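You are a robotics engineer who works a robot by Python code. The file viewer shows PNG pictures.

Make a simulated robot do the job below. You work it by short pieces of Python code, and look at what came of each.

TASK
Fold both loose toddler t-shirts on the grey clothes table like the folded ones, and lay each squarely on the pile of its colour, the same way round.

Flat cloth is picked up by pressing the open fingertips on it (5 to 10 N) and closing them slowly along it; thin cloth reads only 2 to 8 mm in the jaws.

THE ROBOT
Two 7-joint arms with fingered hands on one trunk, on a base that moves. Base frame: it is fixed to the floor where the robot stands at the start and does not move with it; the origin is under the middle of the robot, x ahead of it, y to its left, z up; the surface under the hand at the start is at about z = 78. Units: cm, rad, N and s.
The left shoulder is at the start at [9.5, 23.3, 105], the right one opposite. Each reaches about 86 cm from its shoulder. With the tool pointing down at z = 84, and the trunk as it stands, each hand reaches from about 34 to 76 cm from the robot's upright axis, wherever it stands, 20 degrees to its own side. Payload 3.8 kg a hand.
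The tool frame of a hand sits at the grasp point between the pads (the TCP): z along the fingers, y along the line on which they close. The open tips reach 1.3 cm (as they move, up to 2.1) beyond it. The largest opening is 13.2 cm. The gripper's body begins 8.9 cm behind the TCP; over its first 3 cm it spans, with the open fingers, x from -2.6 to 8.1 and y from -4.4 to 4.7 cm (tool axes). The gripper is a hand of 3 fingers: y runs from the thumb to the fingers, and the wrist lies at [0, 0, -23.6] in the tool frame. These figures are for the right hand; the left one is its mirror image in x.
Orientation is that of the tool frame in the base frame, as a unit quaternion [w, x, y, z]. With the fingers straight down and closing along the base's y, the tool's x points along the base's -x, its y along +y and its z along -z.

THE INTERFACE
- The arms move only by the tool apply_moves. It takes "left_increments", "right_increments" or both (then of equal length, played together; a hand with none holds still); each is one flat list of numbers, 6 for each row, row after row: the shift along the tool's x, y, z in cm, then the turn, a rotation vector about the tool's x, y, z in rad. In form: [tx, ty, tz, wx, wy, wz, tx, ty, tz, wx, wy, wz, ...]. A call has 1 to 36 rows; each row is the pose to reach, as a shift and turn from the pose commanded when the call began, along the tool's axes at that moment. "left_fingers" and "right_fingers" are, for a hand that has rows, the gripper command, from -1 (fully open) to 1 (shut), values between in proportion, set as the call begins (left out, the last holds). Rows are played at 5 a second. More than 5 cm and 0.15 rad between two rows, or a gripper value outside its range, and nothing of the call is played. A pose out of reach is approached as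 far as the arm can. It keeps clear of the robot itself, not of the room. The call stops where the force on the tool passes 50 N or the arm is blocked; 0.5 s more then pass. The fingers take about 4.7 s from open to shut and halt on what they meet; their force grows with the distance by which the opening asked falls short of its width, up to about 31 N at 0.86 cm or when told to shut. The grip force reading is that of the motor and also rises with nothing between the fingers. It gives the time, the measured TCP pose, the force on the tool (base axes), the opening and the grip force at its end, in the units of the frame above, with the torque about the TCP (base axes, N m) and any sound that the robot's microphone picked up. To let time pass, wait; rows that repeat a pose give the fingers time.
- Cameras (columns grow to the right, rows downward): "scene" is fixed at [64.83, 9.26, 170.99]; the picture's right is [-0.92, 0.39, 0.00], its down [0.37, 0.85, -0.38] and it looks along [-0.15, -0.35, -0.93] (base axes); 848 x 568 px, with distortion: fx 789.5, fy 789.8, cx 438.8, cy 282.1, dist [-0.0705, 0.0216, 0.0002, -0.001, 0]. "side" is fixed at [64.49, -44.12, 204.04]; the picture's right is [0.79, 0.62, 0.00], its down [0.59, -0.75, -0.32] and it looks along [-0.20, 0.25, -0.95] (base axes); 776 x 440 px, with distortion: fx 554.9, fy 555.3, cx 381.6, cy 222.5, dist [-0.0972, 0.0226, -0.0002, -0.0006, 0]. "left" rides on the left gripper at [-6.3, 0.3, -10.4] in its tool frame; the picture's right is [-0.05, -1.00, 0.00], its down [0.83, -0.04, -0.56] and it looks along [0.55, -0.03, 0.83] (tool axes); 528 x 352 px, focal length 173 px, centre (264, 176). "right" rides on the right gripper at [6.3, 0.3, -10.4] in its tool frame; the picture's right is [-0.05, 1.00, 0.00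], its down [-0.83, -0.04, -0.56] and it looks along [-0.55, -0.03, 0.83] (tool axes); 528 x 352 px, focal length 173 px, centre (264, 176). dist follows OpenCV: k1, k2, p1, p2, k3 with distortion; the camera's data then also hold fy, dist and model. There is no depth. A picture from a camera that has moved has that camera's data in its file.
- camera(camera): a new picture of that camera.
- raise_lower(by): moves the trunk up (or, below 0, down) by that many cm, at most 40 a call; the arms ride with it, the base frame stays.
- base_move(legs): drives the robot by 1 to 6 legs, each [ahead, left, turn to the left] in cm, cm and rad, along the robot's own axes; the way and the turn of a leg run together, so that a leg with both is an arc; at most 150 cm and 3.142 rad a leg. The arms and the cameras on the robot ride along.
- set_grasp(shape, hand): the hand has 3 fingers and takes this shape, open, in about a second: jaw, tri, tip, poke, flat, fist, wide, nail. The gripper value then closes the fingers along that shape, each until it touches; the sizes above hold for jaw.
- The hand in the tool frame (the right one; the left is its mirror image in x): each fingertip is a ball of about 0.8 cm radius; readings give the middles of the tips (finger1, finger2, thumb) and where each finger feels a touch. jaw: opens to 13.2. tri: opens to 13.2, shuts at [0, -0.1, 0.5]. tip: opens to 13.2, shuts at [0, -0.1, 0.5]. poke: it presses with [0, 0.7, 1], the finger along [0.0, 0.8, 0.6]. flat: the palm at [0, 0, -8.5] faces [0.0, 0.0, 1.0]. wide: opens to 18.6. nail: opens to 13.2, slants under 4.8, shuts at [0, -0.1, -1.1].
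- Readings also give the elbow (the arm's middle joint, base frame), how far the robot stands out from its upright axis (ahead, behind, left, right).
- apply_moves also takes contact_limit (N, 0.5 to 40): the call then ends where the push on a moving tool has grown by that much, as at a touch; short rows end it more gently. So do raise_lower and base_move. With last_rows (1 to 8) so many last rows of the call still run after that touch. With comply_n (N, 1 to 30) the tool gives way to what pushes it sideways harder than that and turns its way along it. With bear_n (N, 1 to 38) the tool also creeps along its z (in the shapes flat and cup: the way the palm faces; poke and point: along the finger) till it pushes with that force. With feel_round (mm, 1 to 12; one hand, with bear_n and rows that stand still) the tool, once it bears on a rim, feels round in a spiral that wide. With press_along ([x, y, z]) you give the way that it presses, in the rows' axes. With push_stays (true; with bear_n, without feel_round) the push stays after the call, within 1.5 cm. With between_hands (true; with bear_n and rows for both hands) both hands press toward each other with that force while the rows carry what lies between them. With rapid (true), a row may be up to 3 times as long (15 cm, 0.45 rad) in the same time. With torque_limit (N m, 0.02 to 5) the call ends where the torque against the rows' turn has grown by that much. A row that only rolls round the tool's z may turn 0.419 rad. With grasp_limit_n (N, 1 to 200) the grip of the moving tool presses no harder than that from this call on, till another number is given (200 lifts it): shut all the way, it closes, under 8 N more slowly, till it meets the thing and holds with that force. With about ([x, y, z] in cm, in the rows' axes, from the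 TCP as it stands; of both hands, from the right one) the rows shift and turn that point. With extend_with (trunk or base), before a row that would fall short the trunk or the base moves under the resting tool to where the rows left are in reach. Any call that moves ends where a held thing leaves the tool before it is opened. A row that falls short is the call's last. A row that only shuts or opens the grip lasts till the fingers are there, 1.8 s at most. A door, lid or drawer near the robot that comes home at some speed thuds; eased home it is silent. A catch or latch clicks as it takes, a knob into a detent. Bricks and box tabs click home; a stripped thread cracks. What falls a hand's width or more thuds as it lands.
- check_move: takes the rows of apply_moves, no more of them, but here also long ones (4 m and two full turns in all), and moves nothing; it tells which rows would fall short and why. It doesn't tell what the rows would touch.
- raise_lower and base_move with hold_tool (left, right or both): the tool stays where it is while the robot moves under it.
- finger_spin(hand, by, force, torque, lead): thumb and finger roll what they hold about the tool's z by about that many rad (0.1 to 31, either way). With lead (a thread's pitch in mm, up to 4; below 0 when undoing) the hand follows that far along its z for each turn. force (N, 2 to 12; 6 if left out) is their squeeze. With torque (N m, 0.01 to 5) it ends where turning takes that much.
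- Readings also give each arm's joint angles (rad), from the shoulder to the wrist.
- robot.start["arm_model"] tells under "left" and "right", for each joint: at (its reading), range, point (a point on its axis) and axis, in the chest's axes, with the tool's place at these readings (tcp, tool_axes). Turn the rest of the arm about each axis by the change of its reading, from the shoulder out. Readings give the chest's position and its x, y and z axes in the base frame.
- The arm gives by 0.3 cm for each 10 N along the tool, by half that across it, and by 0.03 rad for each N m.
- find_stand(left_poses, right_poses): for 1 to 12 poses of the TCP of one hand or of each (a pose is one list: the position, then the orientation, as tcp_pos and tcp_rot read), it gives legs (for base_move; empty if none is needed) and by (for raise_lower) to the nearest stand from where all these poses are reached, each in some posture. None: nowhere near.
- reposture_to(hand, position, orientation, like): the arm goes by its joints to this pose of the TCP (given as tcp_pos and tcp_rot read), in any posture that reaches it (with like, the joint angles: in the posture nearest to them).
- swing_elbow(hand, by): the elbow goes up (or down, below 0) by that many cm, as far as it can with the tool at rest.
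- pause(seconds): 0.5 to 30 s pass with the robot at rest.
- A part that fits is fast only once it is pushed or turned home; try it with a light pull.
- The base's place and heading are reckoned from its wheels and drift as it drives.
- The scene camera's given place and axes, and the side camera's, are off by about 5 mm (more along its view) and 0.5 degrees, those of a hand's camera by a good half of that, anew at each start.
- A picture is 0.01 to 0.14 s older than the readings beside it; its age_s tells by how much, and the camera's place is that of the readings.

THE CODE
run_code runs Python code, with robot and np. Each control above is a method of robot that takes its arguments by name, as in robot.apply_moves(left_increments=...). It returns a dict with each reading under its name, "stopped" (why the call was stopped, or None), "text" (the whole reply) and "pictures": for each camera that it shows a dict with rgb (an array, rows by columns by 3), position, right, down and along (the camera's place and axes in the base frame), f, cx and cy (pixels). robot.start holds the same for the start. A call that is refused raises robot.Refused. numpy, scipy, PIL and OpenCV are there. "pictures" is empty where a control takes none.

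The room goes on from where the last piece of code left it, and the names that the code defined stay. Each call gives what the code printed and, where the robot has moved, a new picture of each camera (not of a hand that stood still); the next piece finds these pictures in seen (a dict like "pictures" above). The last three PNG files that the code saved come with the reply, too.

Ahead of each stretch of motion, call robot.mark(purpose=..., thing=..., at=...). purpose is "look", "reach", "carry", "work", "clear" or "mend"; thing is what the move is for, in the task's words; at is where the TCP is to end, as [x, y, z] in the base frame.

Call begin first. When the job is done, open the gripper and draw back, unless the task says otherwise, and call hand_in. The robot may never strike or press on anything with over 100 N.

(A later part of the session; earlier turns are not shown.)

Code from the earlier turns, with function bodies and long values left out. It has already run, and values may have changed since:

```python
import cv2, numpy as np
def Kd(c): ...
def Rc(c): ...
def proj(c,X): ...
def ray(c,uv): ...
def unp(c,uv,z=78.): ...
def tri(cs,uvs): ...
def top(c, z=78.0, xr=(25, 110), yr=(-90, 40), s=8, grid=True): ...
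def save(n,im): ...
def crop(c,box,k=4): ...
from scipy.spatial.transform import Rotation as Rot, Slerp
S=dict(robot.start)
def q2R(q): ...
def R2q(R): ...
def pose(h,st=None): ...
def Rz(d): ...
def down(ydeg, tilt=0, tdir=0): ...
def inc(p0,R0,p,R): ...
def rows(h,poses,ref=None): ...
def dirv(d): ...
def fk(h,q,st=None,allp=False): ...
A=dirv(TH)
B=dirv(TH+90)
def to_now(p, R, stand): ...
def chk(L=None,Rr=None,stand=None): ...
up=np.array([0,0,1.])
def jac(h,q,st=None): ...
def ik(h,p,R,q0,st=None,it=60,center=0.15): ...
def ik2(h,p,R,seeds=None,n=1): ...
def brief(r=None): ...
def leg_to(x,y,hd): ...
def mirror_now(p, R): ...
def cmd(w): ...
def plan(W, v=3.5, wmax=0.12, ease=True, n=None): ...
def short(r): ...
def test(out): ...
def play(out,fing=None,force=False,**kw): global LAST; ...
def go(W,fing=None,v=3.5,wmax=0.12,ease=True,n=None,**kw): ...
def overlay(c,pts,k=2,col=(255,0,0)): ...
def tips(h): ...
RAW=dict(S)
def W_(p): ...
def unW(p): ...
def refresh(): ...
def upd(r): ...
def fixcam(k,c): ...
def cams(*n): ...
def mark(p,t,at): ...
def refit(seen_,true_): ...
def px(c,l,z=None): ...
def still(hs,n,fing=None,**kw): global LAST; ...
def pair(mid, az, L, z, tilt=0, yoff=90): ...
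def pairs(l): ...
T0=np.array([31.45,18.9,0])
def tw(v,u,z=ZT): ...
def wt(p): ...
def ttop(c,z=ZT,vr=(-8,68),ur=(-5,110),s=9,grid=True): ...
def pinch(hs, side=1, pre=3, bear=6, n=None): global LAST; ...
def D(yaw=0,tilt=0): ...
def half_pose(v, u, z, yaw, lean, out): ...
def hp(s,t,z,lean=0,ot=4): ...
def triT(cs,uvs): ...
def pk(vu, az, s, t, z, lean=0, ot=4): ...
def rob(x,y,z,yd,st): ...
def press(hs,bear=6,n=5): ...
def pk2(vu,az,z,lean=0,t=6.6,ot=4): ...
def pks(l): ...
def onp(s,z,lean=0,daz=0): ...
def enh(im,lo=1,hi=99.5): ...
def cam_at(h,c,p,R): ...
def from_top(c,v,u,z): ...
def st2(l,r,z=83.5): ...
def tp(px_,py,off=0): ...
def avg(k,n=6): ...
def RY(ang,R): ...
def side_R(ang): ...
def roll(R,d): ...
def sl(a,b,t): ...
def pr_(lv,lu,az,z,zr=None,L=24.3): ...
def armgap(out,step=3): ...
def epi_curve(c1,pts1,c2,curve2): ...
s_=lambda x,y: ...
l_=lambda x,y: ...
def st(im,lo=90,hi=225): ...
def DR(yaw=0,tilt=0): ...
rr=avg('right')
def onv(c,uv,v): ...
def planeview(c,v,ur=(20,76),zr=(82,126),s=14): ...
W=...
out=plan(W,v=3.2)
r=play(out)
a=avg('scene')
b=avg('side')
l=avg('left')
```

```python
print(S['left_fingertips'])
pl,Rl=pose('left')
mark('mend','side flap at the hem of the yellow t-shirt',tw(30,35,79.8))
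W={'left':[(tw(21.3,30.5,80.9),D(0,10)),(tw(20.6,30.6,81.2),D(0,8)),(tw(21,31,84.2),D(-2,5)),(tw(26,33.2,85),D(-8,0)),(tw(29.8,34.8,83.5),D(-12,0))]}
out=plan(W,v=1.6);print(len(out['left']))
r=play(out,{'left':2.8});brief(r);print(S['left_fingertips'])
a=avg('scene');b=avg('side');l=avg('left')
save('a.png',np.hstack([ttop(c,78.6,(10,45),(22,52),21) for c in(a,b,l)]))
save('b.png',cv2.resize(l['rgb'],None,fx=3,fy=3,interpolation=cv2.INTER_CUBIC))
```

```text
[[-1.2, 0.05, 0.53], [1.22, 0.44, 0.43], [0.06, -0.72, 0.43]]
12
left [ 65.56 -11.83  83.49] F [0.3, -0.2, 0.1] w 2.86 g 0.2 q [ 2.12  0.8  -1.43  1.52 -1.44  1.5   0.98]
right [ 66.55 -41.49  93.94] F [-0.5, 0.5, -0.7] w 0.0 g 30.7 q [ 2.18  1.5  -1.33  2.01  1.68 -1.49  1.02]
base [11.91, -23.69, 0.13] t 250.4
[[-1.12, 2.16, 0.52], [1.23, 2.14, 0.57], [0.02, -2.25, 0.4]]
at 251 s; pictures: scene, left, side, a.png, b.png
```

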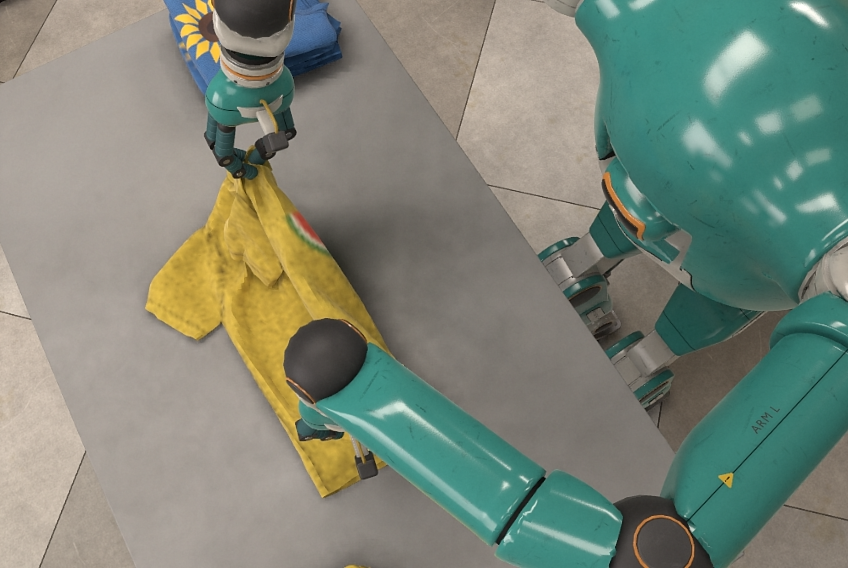

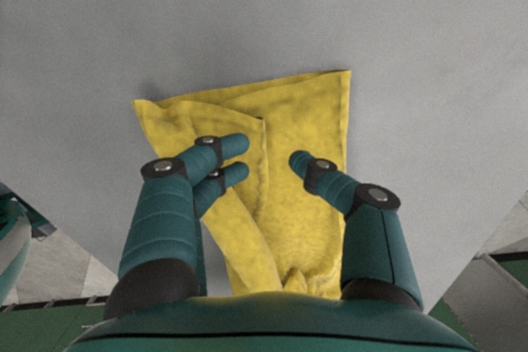

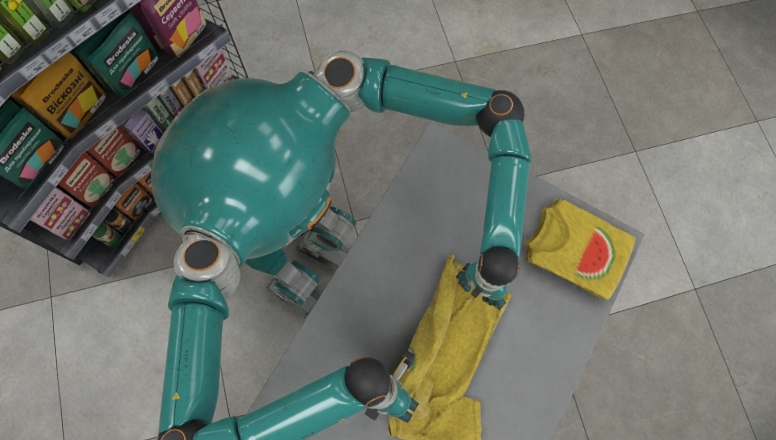

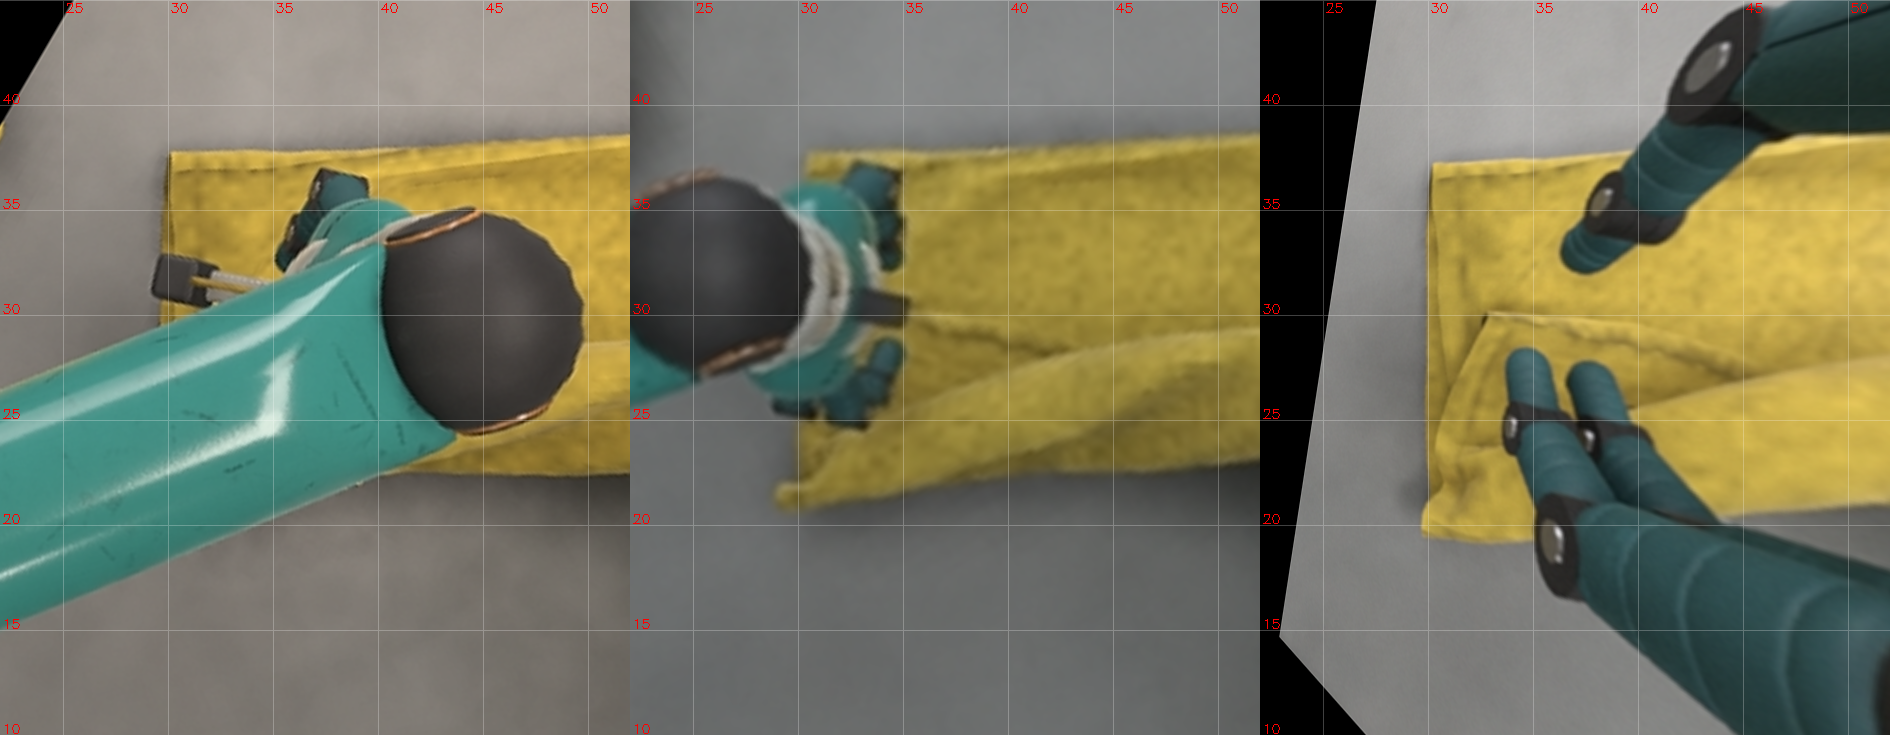

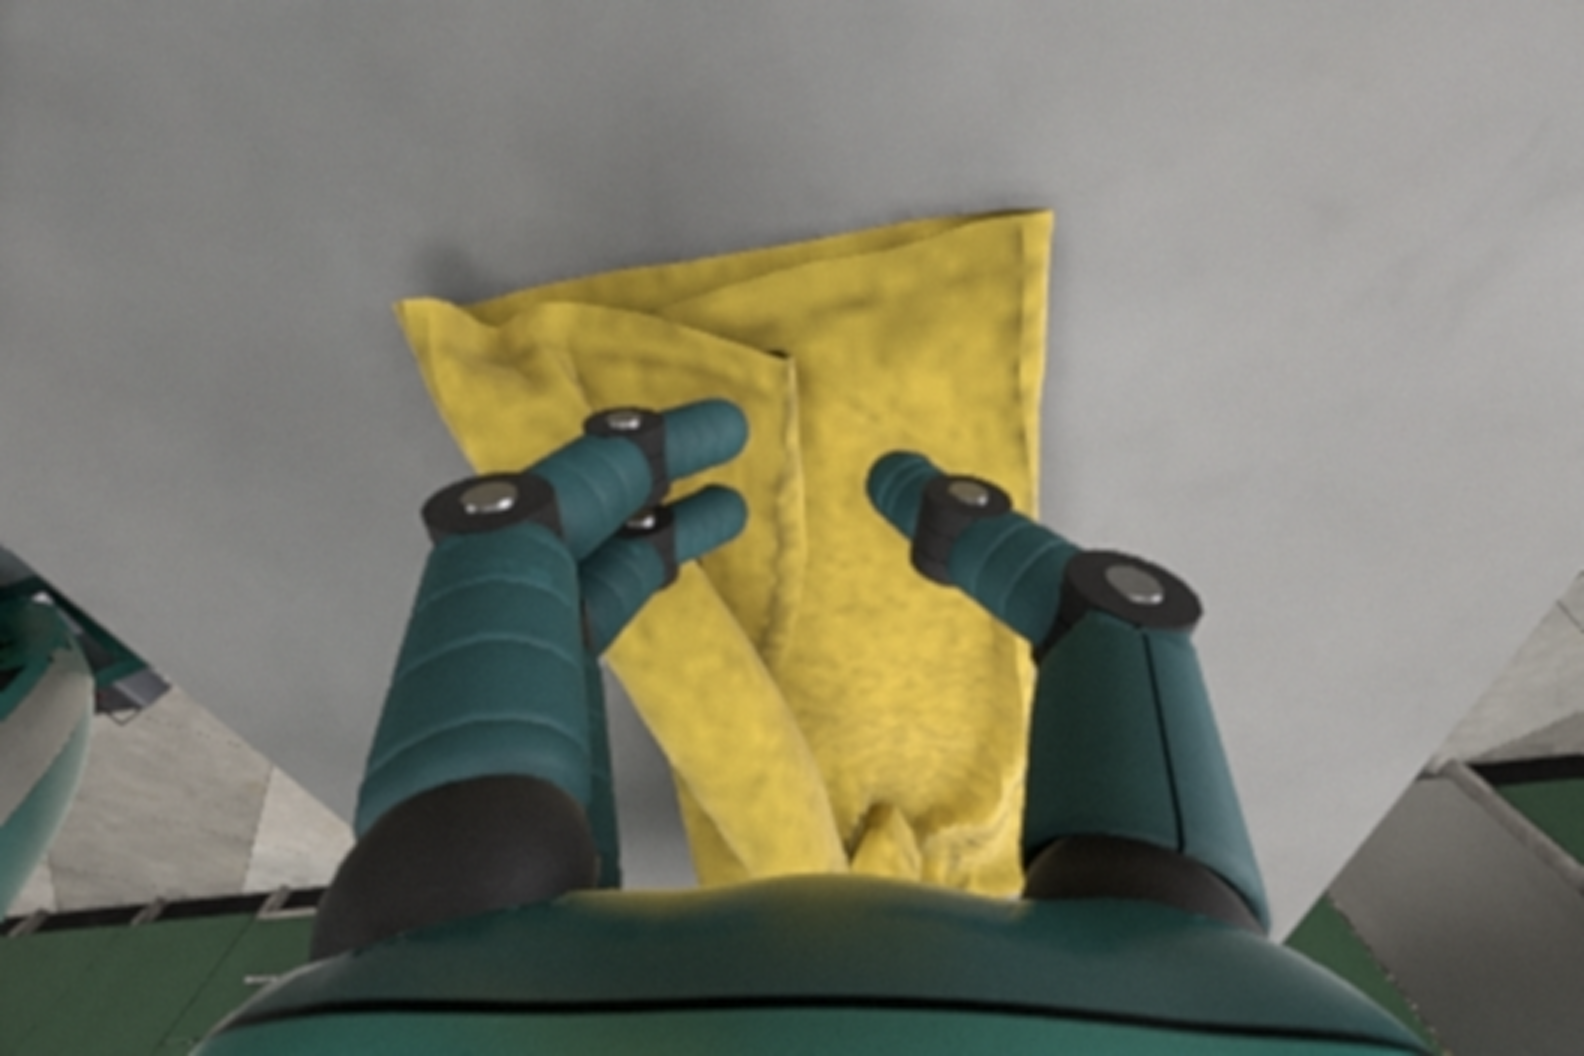

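```python
r=go({'left':[(tw(29.9,34.7,80.6),D(-12,-4.5))]},v=2)
r=press(['left'],5);brief(r);print(RAW['left_ft_torque'],RAW['left_fingertips'],[ (k,v) for k,v in r.items() if 'touch' in k])
def spread(w1,bear=5,dz=0.35):
    w0=S['left_width'];N=int(np.ceil((w1-w0)/0.56))+1;rw=[]
    t0=np.arcsin(dz/(w0+1.6))
    for i in range(1,N+1):
        w=min(w0+0.56*i,w1);t=np.arcsin(dz/(w+1.6))
        rw+=[0,(w-w0)/2,0,float(t0-t),0,0]
    return upd(robot.apply_moves(left_increments=rw,left_fingers=cmd(w1),bear_n=bear))
# sign check: a turn about the tool's +x must lift the thumb (at -y)
print((pose('left')[1]*Rot.from_rotvec([0.05,0,0])).apply([0,-5,0])[2]-pose('left')[1].apply([0,-5,0])[2])
print(r['text'][:1500])
l=avg('left');save('b.png',cv2.resize(l['rgb'],None,fx=3,fy=3,interpolation=cv2.INTER_CUBIC))
```

```text
left [ 65.52 -11.62  79.9 ] F [0.9, 0.2, 4.5] w 2.86 g 0.0 q [ 2.06  0.76 -1.45  1.44 -1.42  1.49  0.91]
right [ 66.53 -41.49  93.96] F [-0.4, 0.5, -0.7] w 0.0 g 31.1 q [ 2.17  1.5  -1.33  2.01  1.68 -1.49  1.02]
base [11.91, -23.69, 0.13] t 253.2
[-0.03, 0.01, 0.01] [[-1.12, 2.16, 0.52], [1.23, 2.14, 0.57], [0.02, -2.25, 0.4]] []
0.2496785259612077
time: 253.2
left_tcp_pos: [65.76, -12.06, 79.9]
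left_tcp_rot: [-0.026, -0.668, 0.743, 0.026]
left_wrist_force: [0.9, 0.2, 4.5]
left_mean force: [0.64, -0.03, 0.76]
left_ft_torque: [-0.03, 0.01, 0.01]
left_width: 2.86
left_gripper_force: 0.0
left_shape: jaw
left_fingertips: [[-1.12, 2.16, 0.52], [1.23, 2.14, 0.57], [0.02, -2.25, 0.4]]
left_joint angles: [2.063, 0.759, -1.447, 1.442, -1.421, 1.492, 0.909]
left_elbow: [49.5, 11.5, 106.71]
right_tcp_pos: [66.06, -41.95, 93.96]
right_tcp_rot: [0.086, 0.665, 0.735, 0.099]
right_wrist_force: [-0.4, 0.5, -0.7]
right_mean force: [-0.41, 0.49, -0.69]
right_ft_torque: [-0.07, -0.12, -0.02]
right_width: 0.0
right_gripper_force: 31.1
right_shape: jaw
right_fingertips: [[1.21, 0.14, 0.43], [-1.22, 0.22, 0.47], [-0.01, -0.89, 0.33]]
right_joint angles: [2.175, 1.501, -1.335, 2.014, 1.676, -1.491, 1.023]
right_elbow: [44.62, -68.2, 114.0]
left joints allow a turn about the tool's z of: [3.84, -2.094]
trunk travel left (down, up): [-34.2, 14.0]
robot x, y, heading: [11.88, -22.84, 0.106]
stands out: [62.0, 28.0, 37.0, 56.0]
chest position: [16.58, -22.34, 104.1]
chest axes: [[0.8638, 0.0911, -0.4955], [-0.1048, 0.9945, 0.0], [0.4928, 0.0519, 0.8686]]
at 253 s; pictures: scene, left, side, b.png
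```

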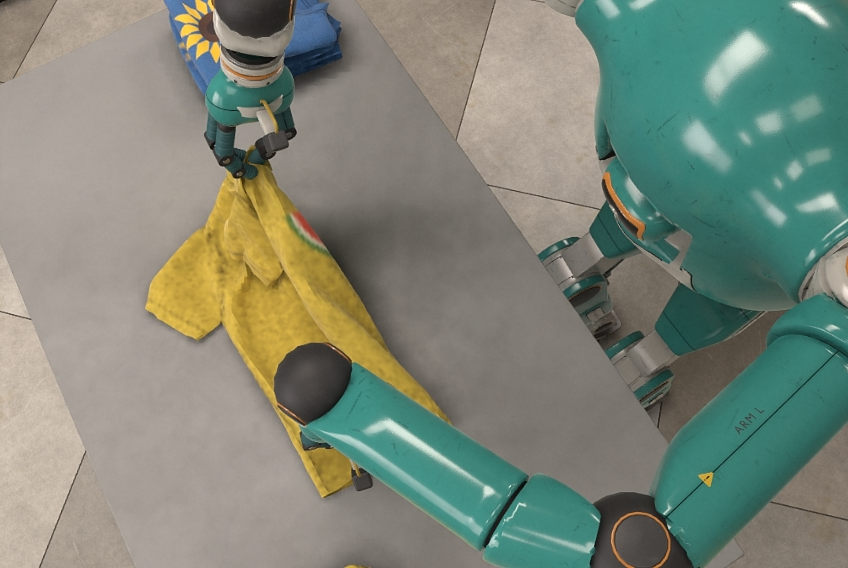

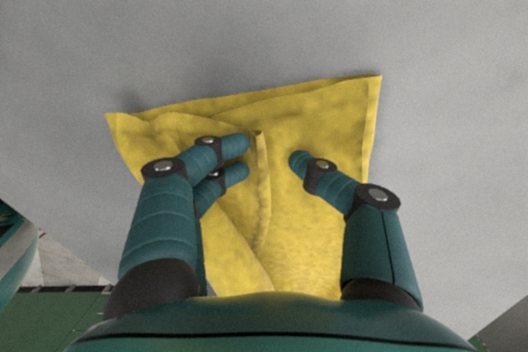

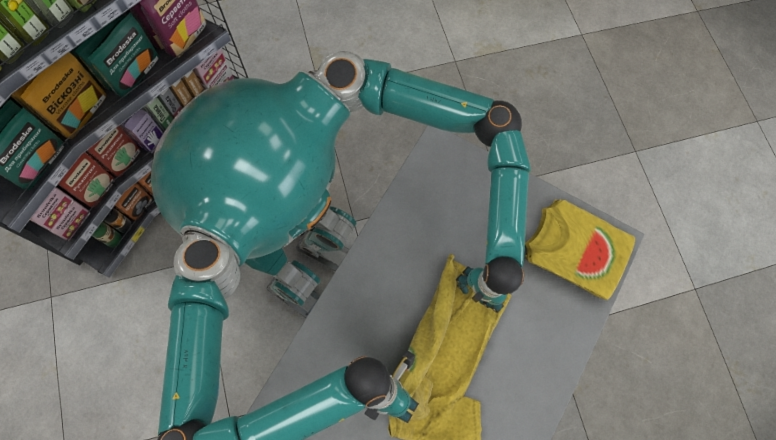

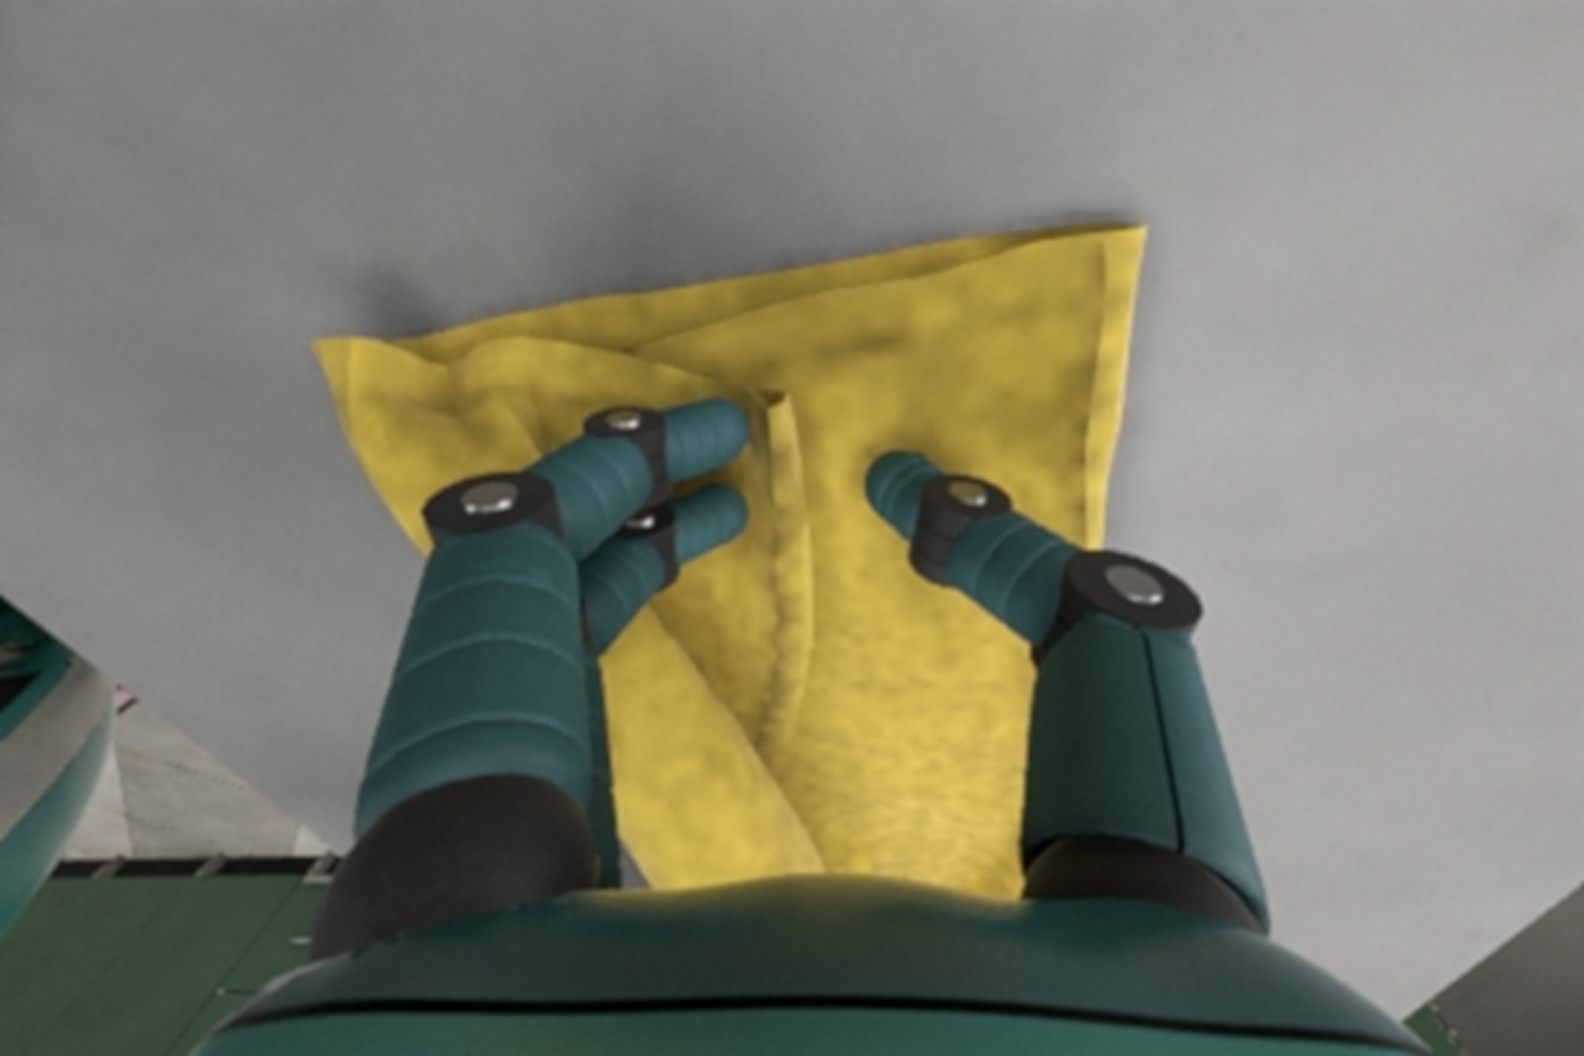

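```python
r=spread(8.0,bear=5);brief(r);print(RAW['left_ft_torque'],RAW['left_fingertips'],wt(pose('left')[0]))
a=avg('scene');b=avg('side');l=avg('left')
save('a.png',np.hstack([ttop(c,78.6,(10,45),(22,52),21) for c in(a,b,l)]))
save('b.png',cv2.resize(l['rgb'],None,fx=3,fy=3,interpolation=cv2.INTER_CUBIC))
```

```text
left [ 62.94 -11.42  79.78] F [1.6, -0.7, 4.5] w 3.98 g 1.2 q [ 2.06  0.83 -1.45  1.62 -1.46  1.45  1.02]
right [ 66.54 -41.5   93.94] F [-0.4, 0.5, -0.7] w 0.0 g 30.8 q [ 2.17  1.5  -1.33  2.01  1.68 -1.49  1.02]
base [11.91, -23.69, 0.13] t 255.5
[-0.02, 0.1, 0.01] [[-1.25, 2.68, 0.5], [1.22, 2.74, 0.36], [0.04, -2.72, 0.33]] [27.33 34.13 79.78]
at 256 s; pictures: scene, left, side, a.png, b.png
```

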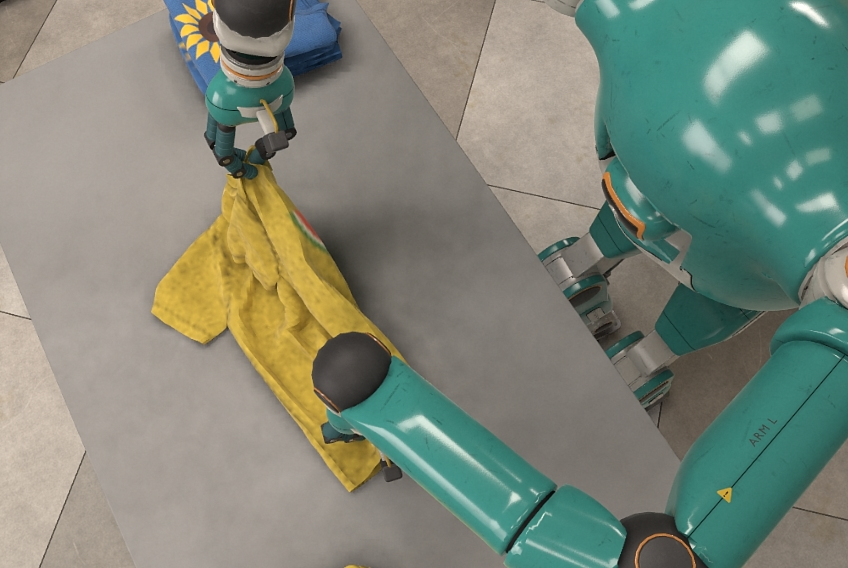

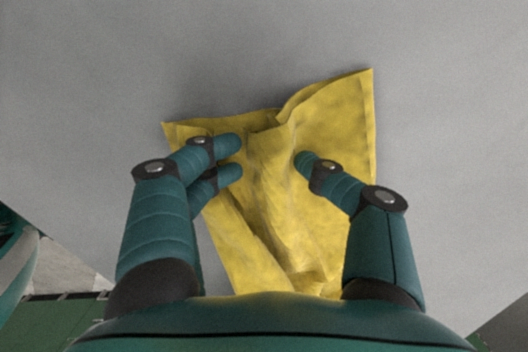

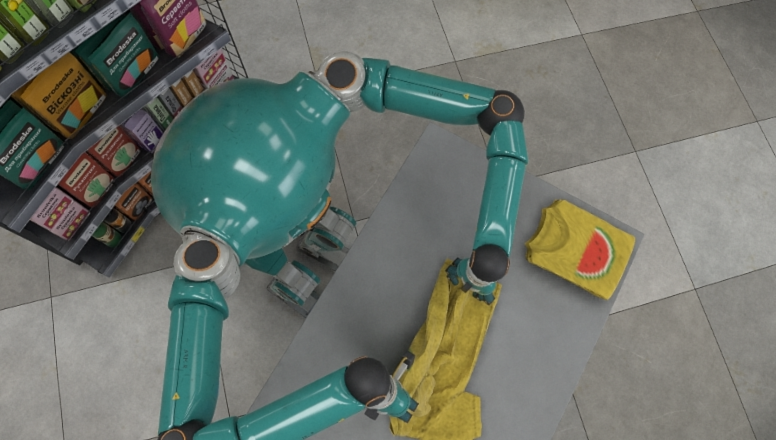

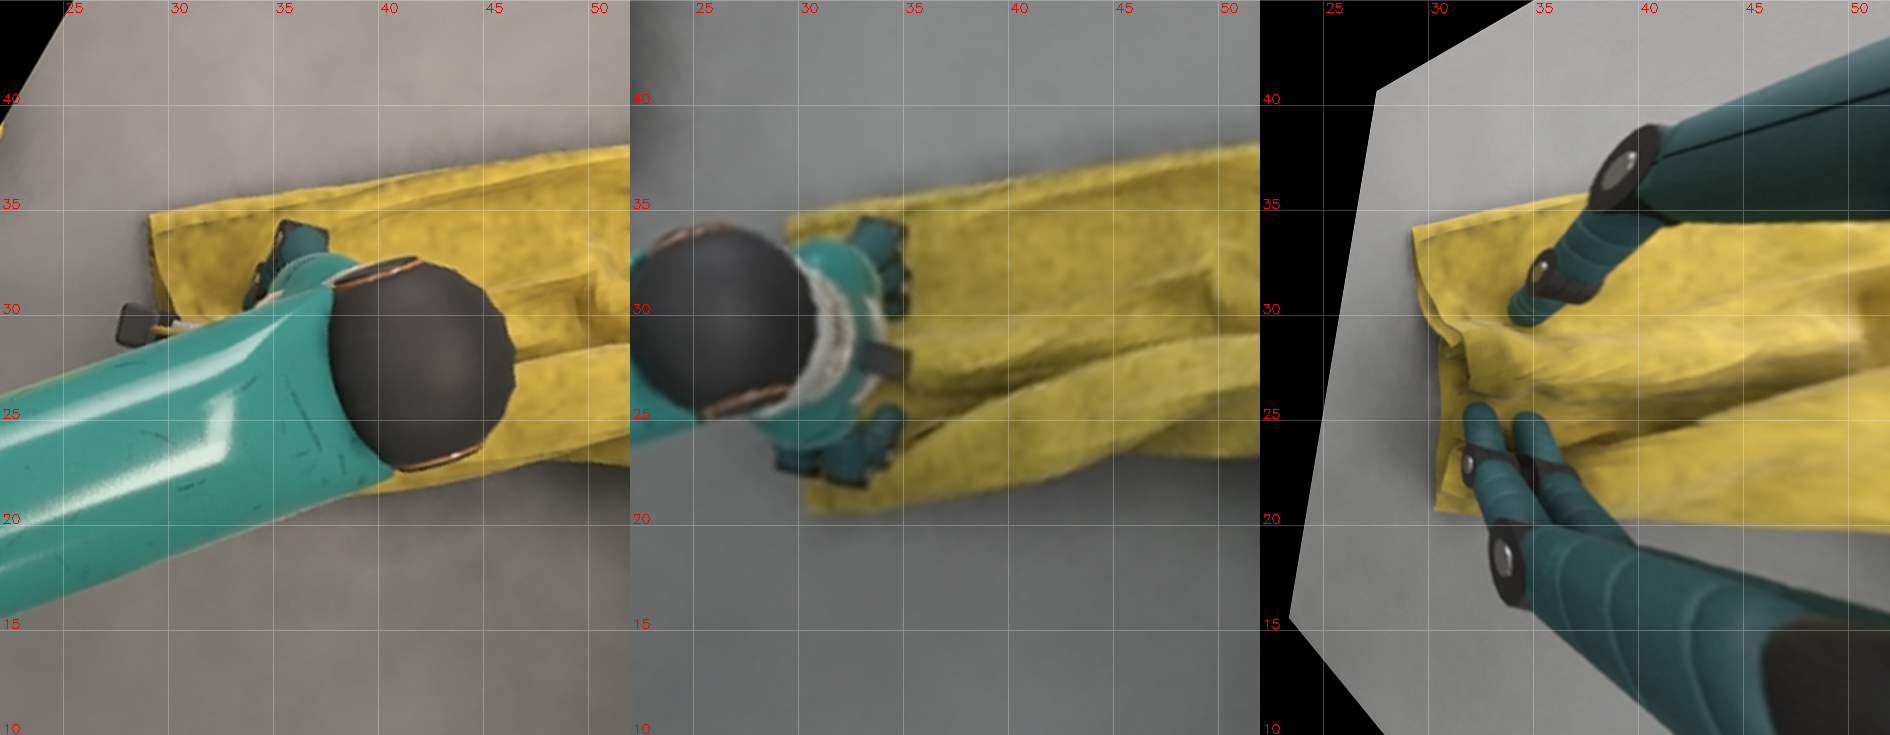

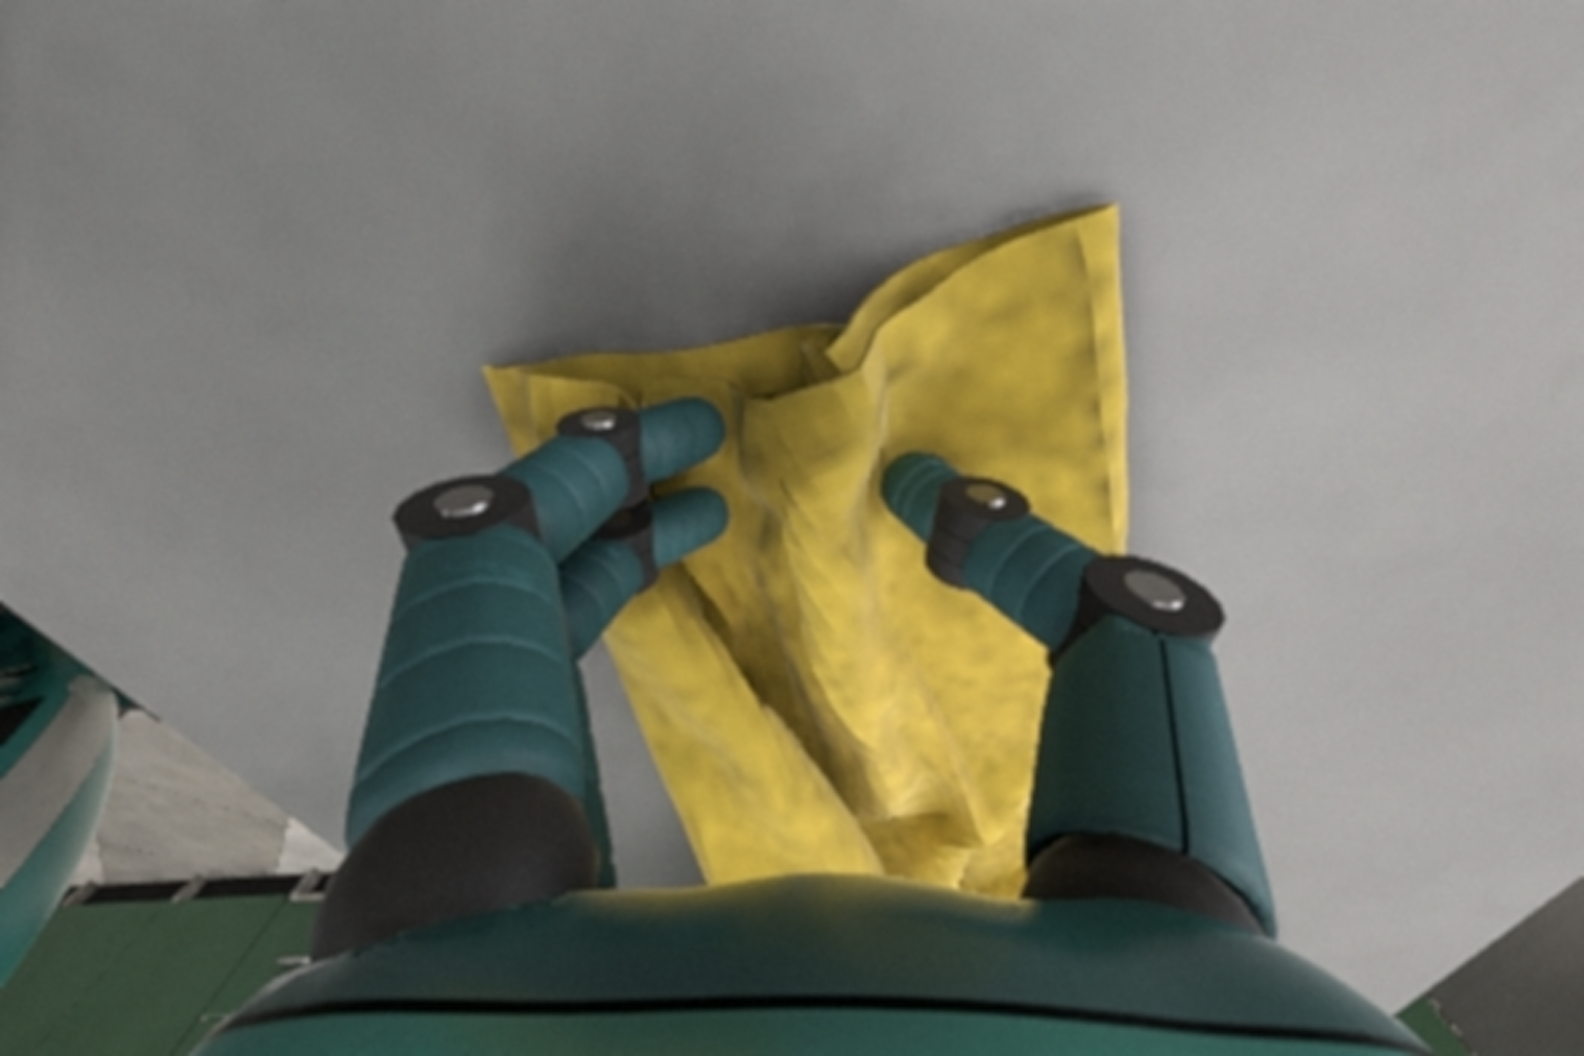

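```python
brief();print(wt(pose('left')[0]),wt(pose('right')[0]))
print(LAST['text'][:300] if 'text' in LAST else '')
print(RAW['text'][:900])
a=avg('scene');b=avg('side');l=avg('left',12);rr=avg('right')
save('a.png',np.hstack([ttop(c,78.6,(8,58),(18,78),16) for c in(a,b)]))
save('b.png',enh(crop(l,(150,60,390,300),6)))
```

```text
left [ 62.94 -11.42  79.78] F [1.6, -0.7, 4.5] w 3.98 g 1.2 q [ 2.06  0.83 -1.45  1.62 -1.46  1.45  1.02]
right [ 66.54 -41.5   93.94] F [-0.4, 0.5, -0.7] w 0.0 g 30.8 q [ 2.17  1.5  -1.33  2.01  1.68 -1.49  1.02]
base [11.91, -23.69, 0.13] t 255.5
[27.33 34.13 79.78] [27.02 64.42 93.94]
time: 253.2
left_tcp_pos: [65.76, -12.06, 79.9]
left_tcp_rot: [-0.026, -0.668, 0.743, 0.026]
left_wrist_force: [0.9, 0.2, 4.5]
left_mean force: [0.64, -0.03, 0.76]
left_ft_torque: [-0.03, 0.01, 0.01]
left_width: 2.86
left_gripper_force: 0.0
left_shape: jaw
left_fingertips: [[-1.12, 2.16, 0.52], [1.2
time: 0.0
left_tcp_pos: [37.02, 0.93, 98.09]
left_tcp_rot: [-0.001, -0.001, 1.0, -0.004]
left_wrist_force: [0.0, 0.0, 0.0]
left_ft_torque: [0.0, 0.0, 0.0]
left_width: 13.19
left_gripper_force: 0.0
left_shape: jaw
left_fingertips: [[-1.1, 7.34, 0.52], [1.21, 7.45, 0.54], [0.04, -7.55, 0.43]]
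left_joint angles: [2.368, 0.843, -1.169, 1.976, -1.129, 1.686, 0.15]
left_elbow: [38.82, 30.5, 116.8]
right_tcp_pos: [34.77, -36.93, 97.92]
right_tcp_rot: [-0.001, 0.002, 1.0, 0.0]
right_wrist_force: [0.0, 0.0, 0.0]
right_ft_torque: [0.0, 0.0, 0.0]
right_width: 13.19
right_gripper_force: 0.1
right_shape: jaw
right_fingertips: [[1.19, 7.43, 0.43], [-1.2, 7.43, 0.47], [0.06, -7.58, 0.42]]
right_joint angles: [-0.689, 1.841, 1.67, 2.086, 2.021, -1.817, -0.815]
right_elbow: [12.2, -54.5, 113.09]
trunk travel left (down, up): [-33.9, 14.3]
robot x, y, heading: [0.06, 0.16, -0.002]
stands out: [46.0, 28.0,
at 256 s; pictures: a.png, b.png
```

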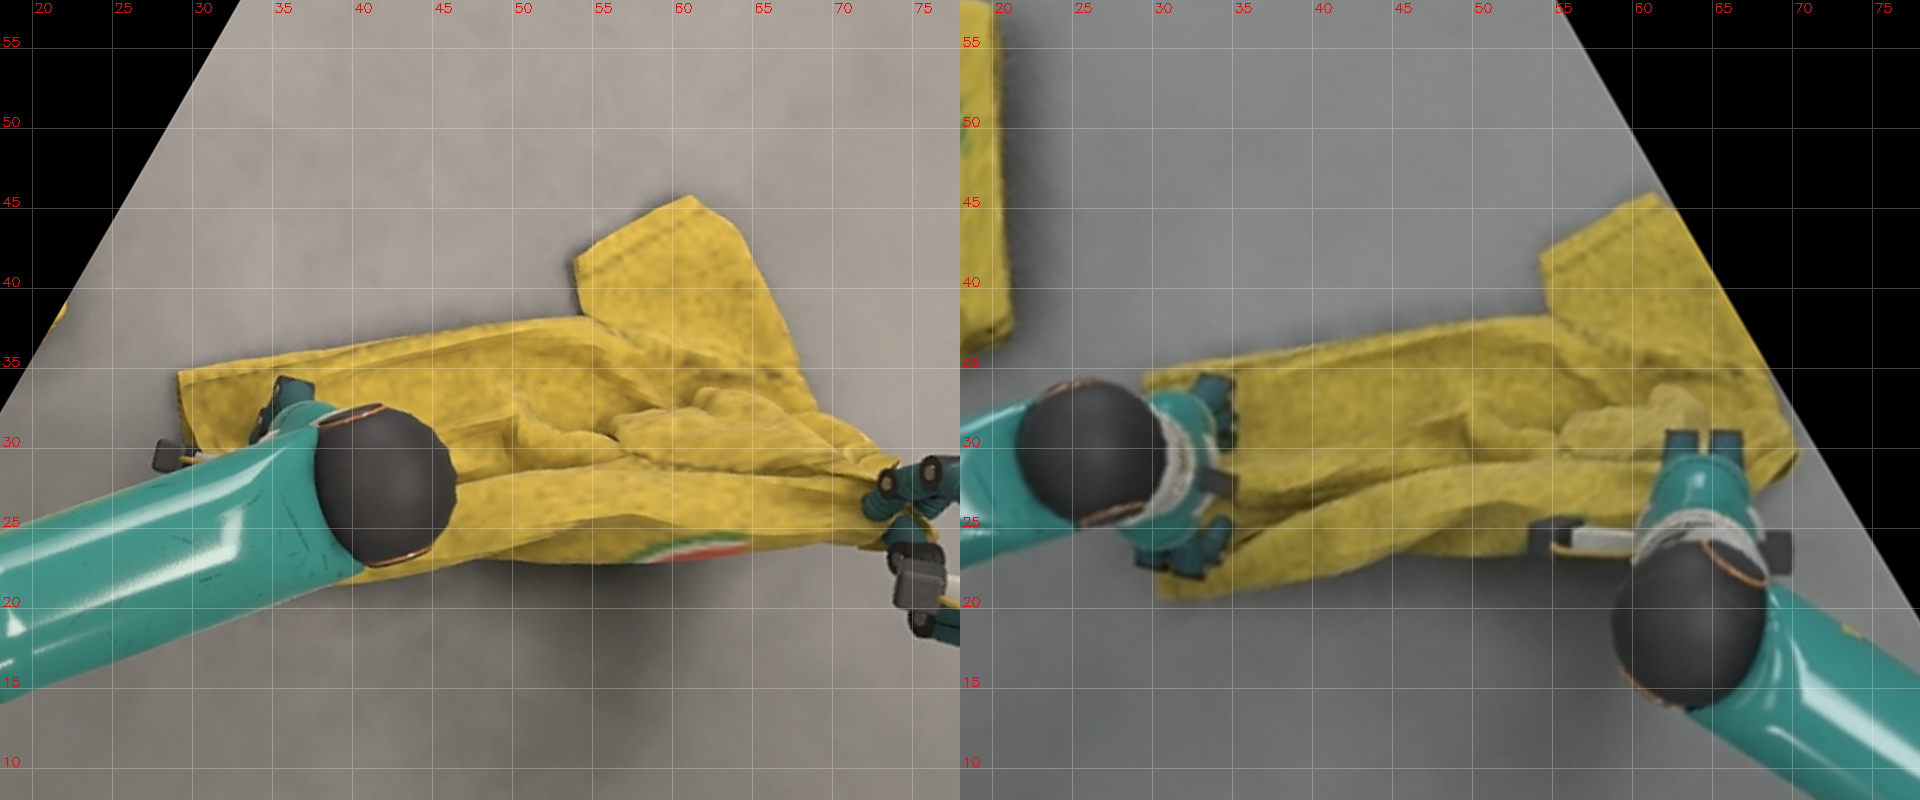

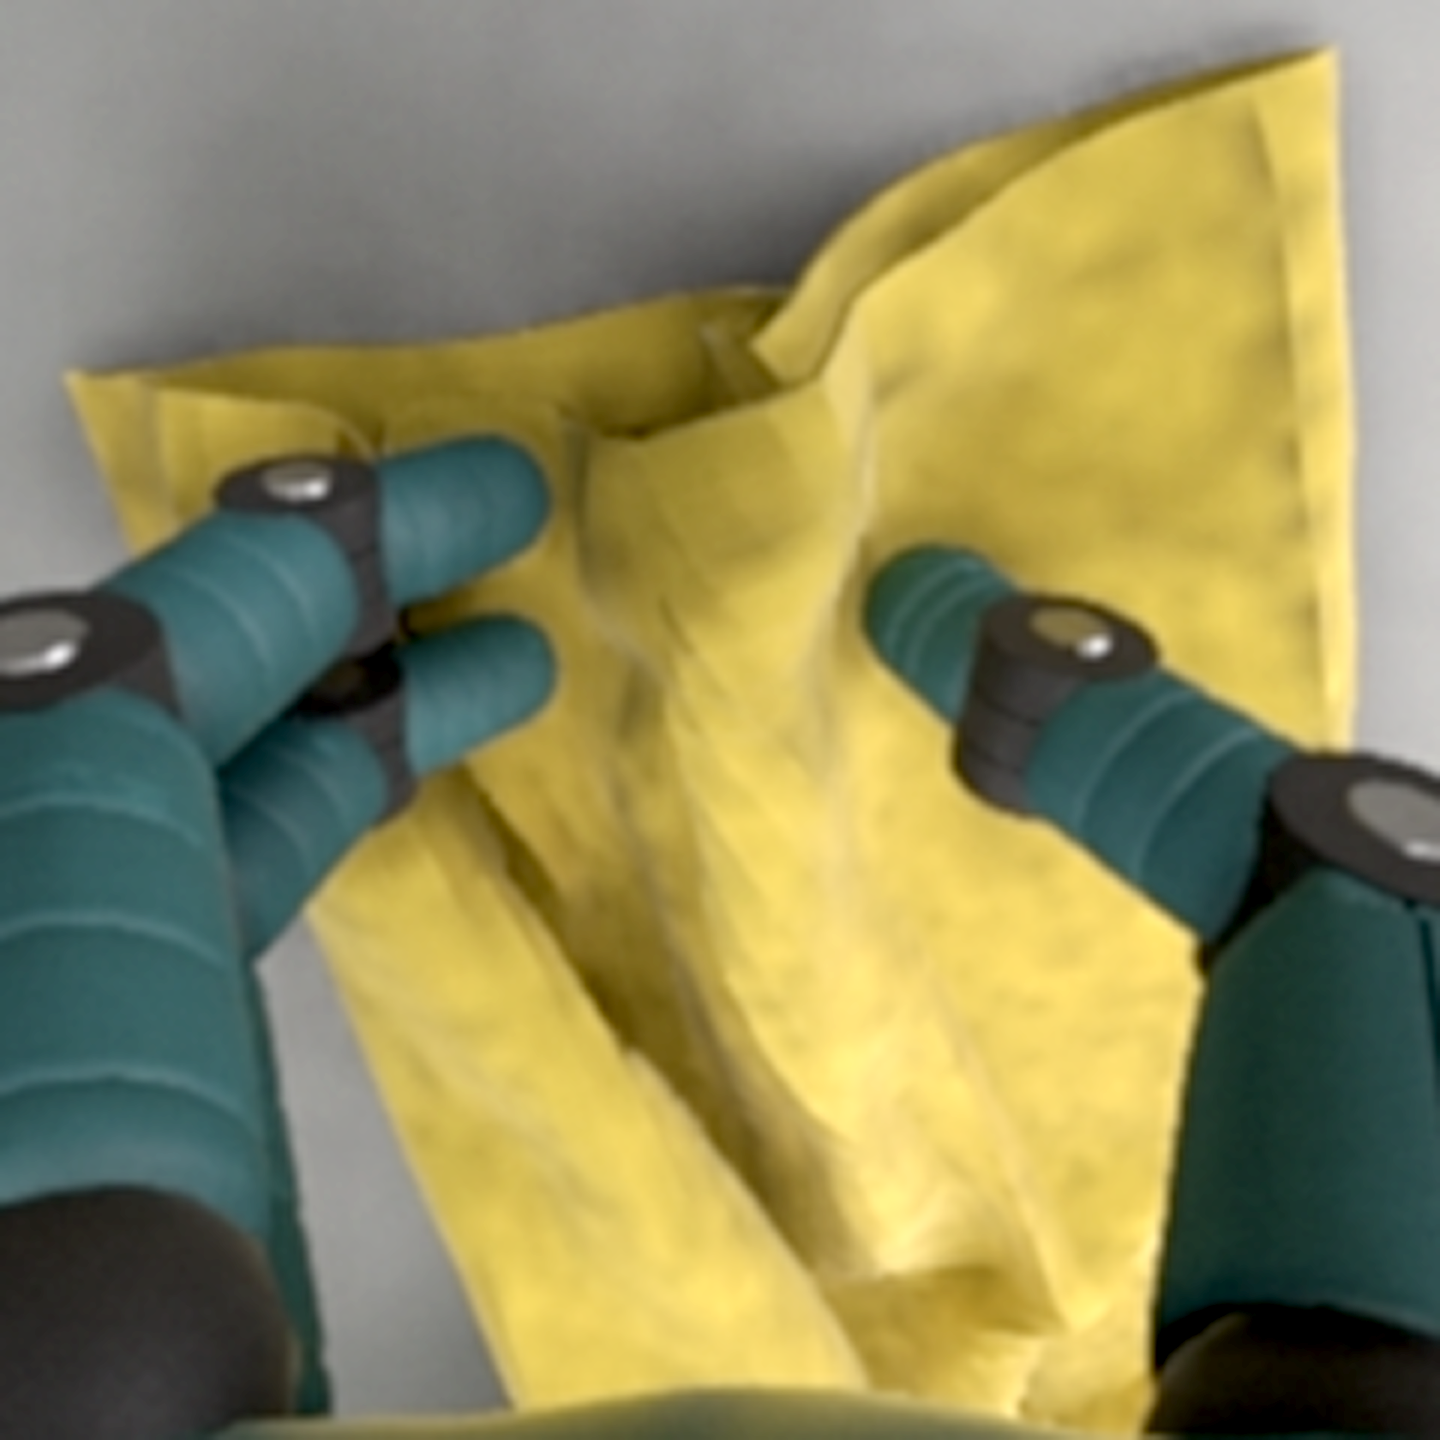

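```python
mark('mend','side flap at the hem of the yellow t-shirt',tw(23,32.6,80.3))
W={'left':[(tw(27.1,34.1,82.5),D(-10,-2)),(tw(25,33.2,83.8),D(-4,0)),(tw(23.2,32.4,83.4),D(0,0))]}
r=go(W,{'left':5.6},v=1.8);brief(r)
a=avg('scene');b=avg('side');l=avg('left',12)
save('a.png',np.hstack([ttop(c,78.6,(10,45),(22,52),21) for c in(a,b,l)]))
save('b.png',enh(crop(l,(170,60,390,260),7)))
```

```text
left [ 58.57 -10.27  83.18] F [0.3, -0.3, 0.0] w 5.53 g 0.1 q [ 2.1   0.95 -1.42  1.86 -1.45  1.47  1.36]
right [ 66.55 -41.5   93.94] F [-0.5, 0.4, -0.6] w 0.0 g 30.7 q [ 2.17  1.5  -1.33  2.01  1.68 -1.49  1.02]
base [11.91, -23.69, 0.13] t 257.3
at 257 s; pictures: scene, left, side, a.png, b.png
```

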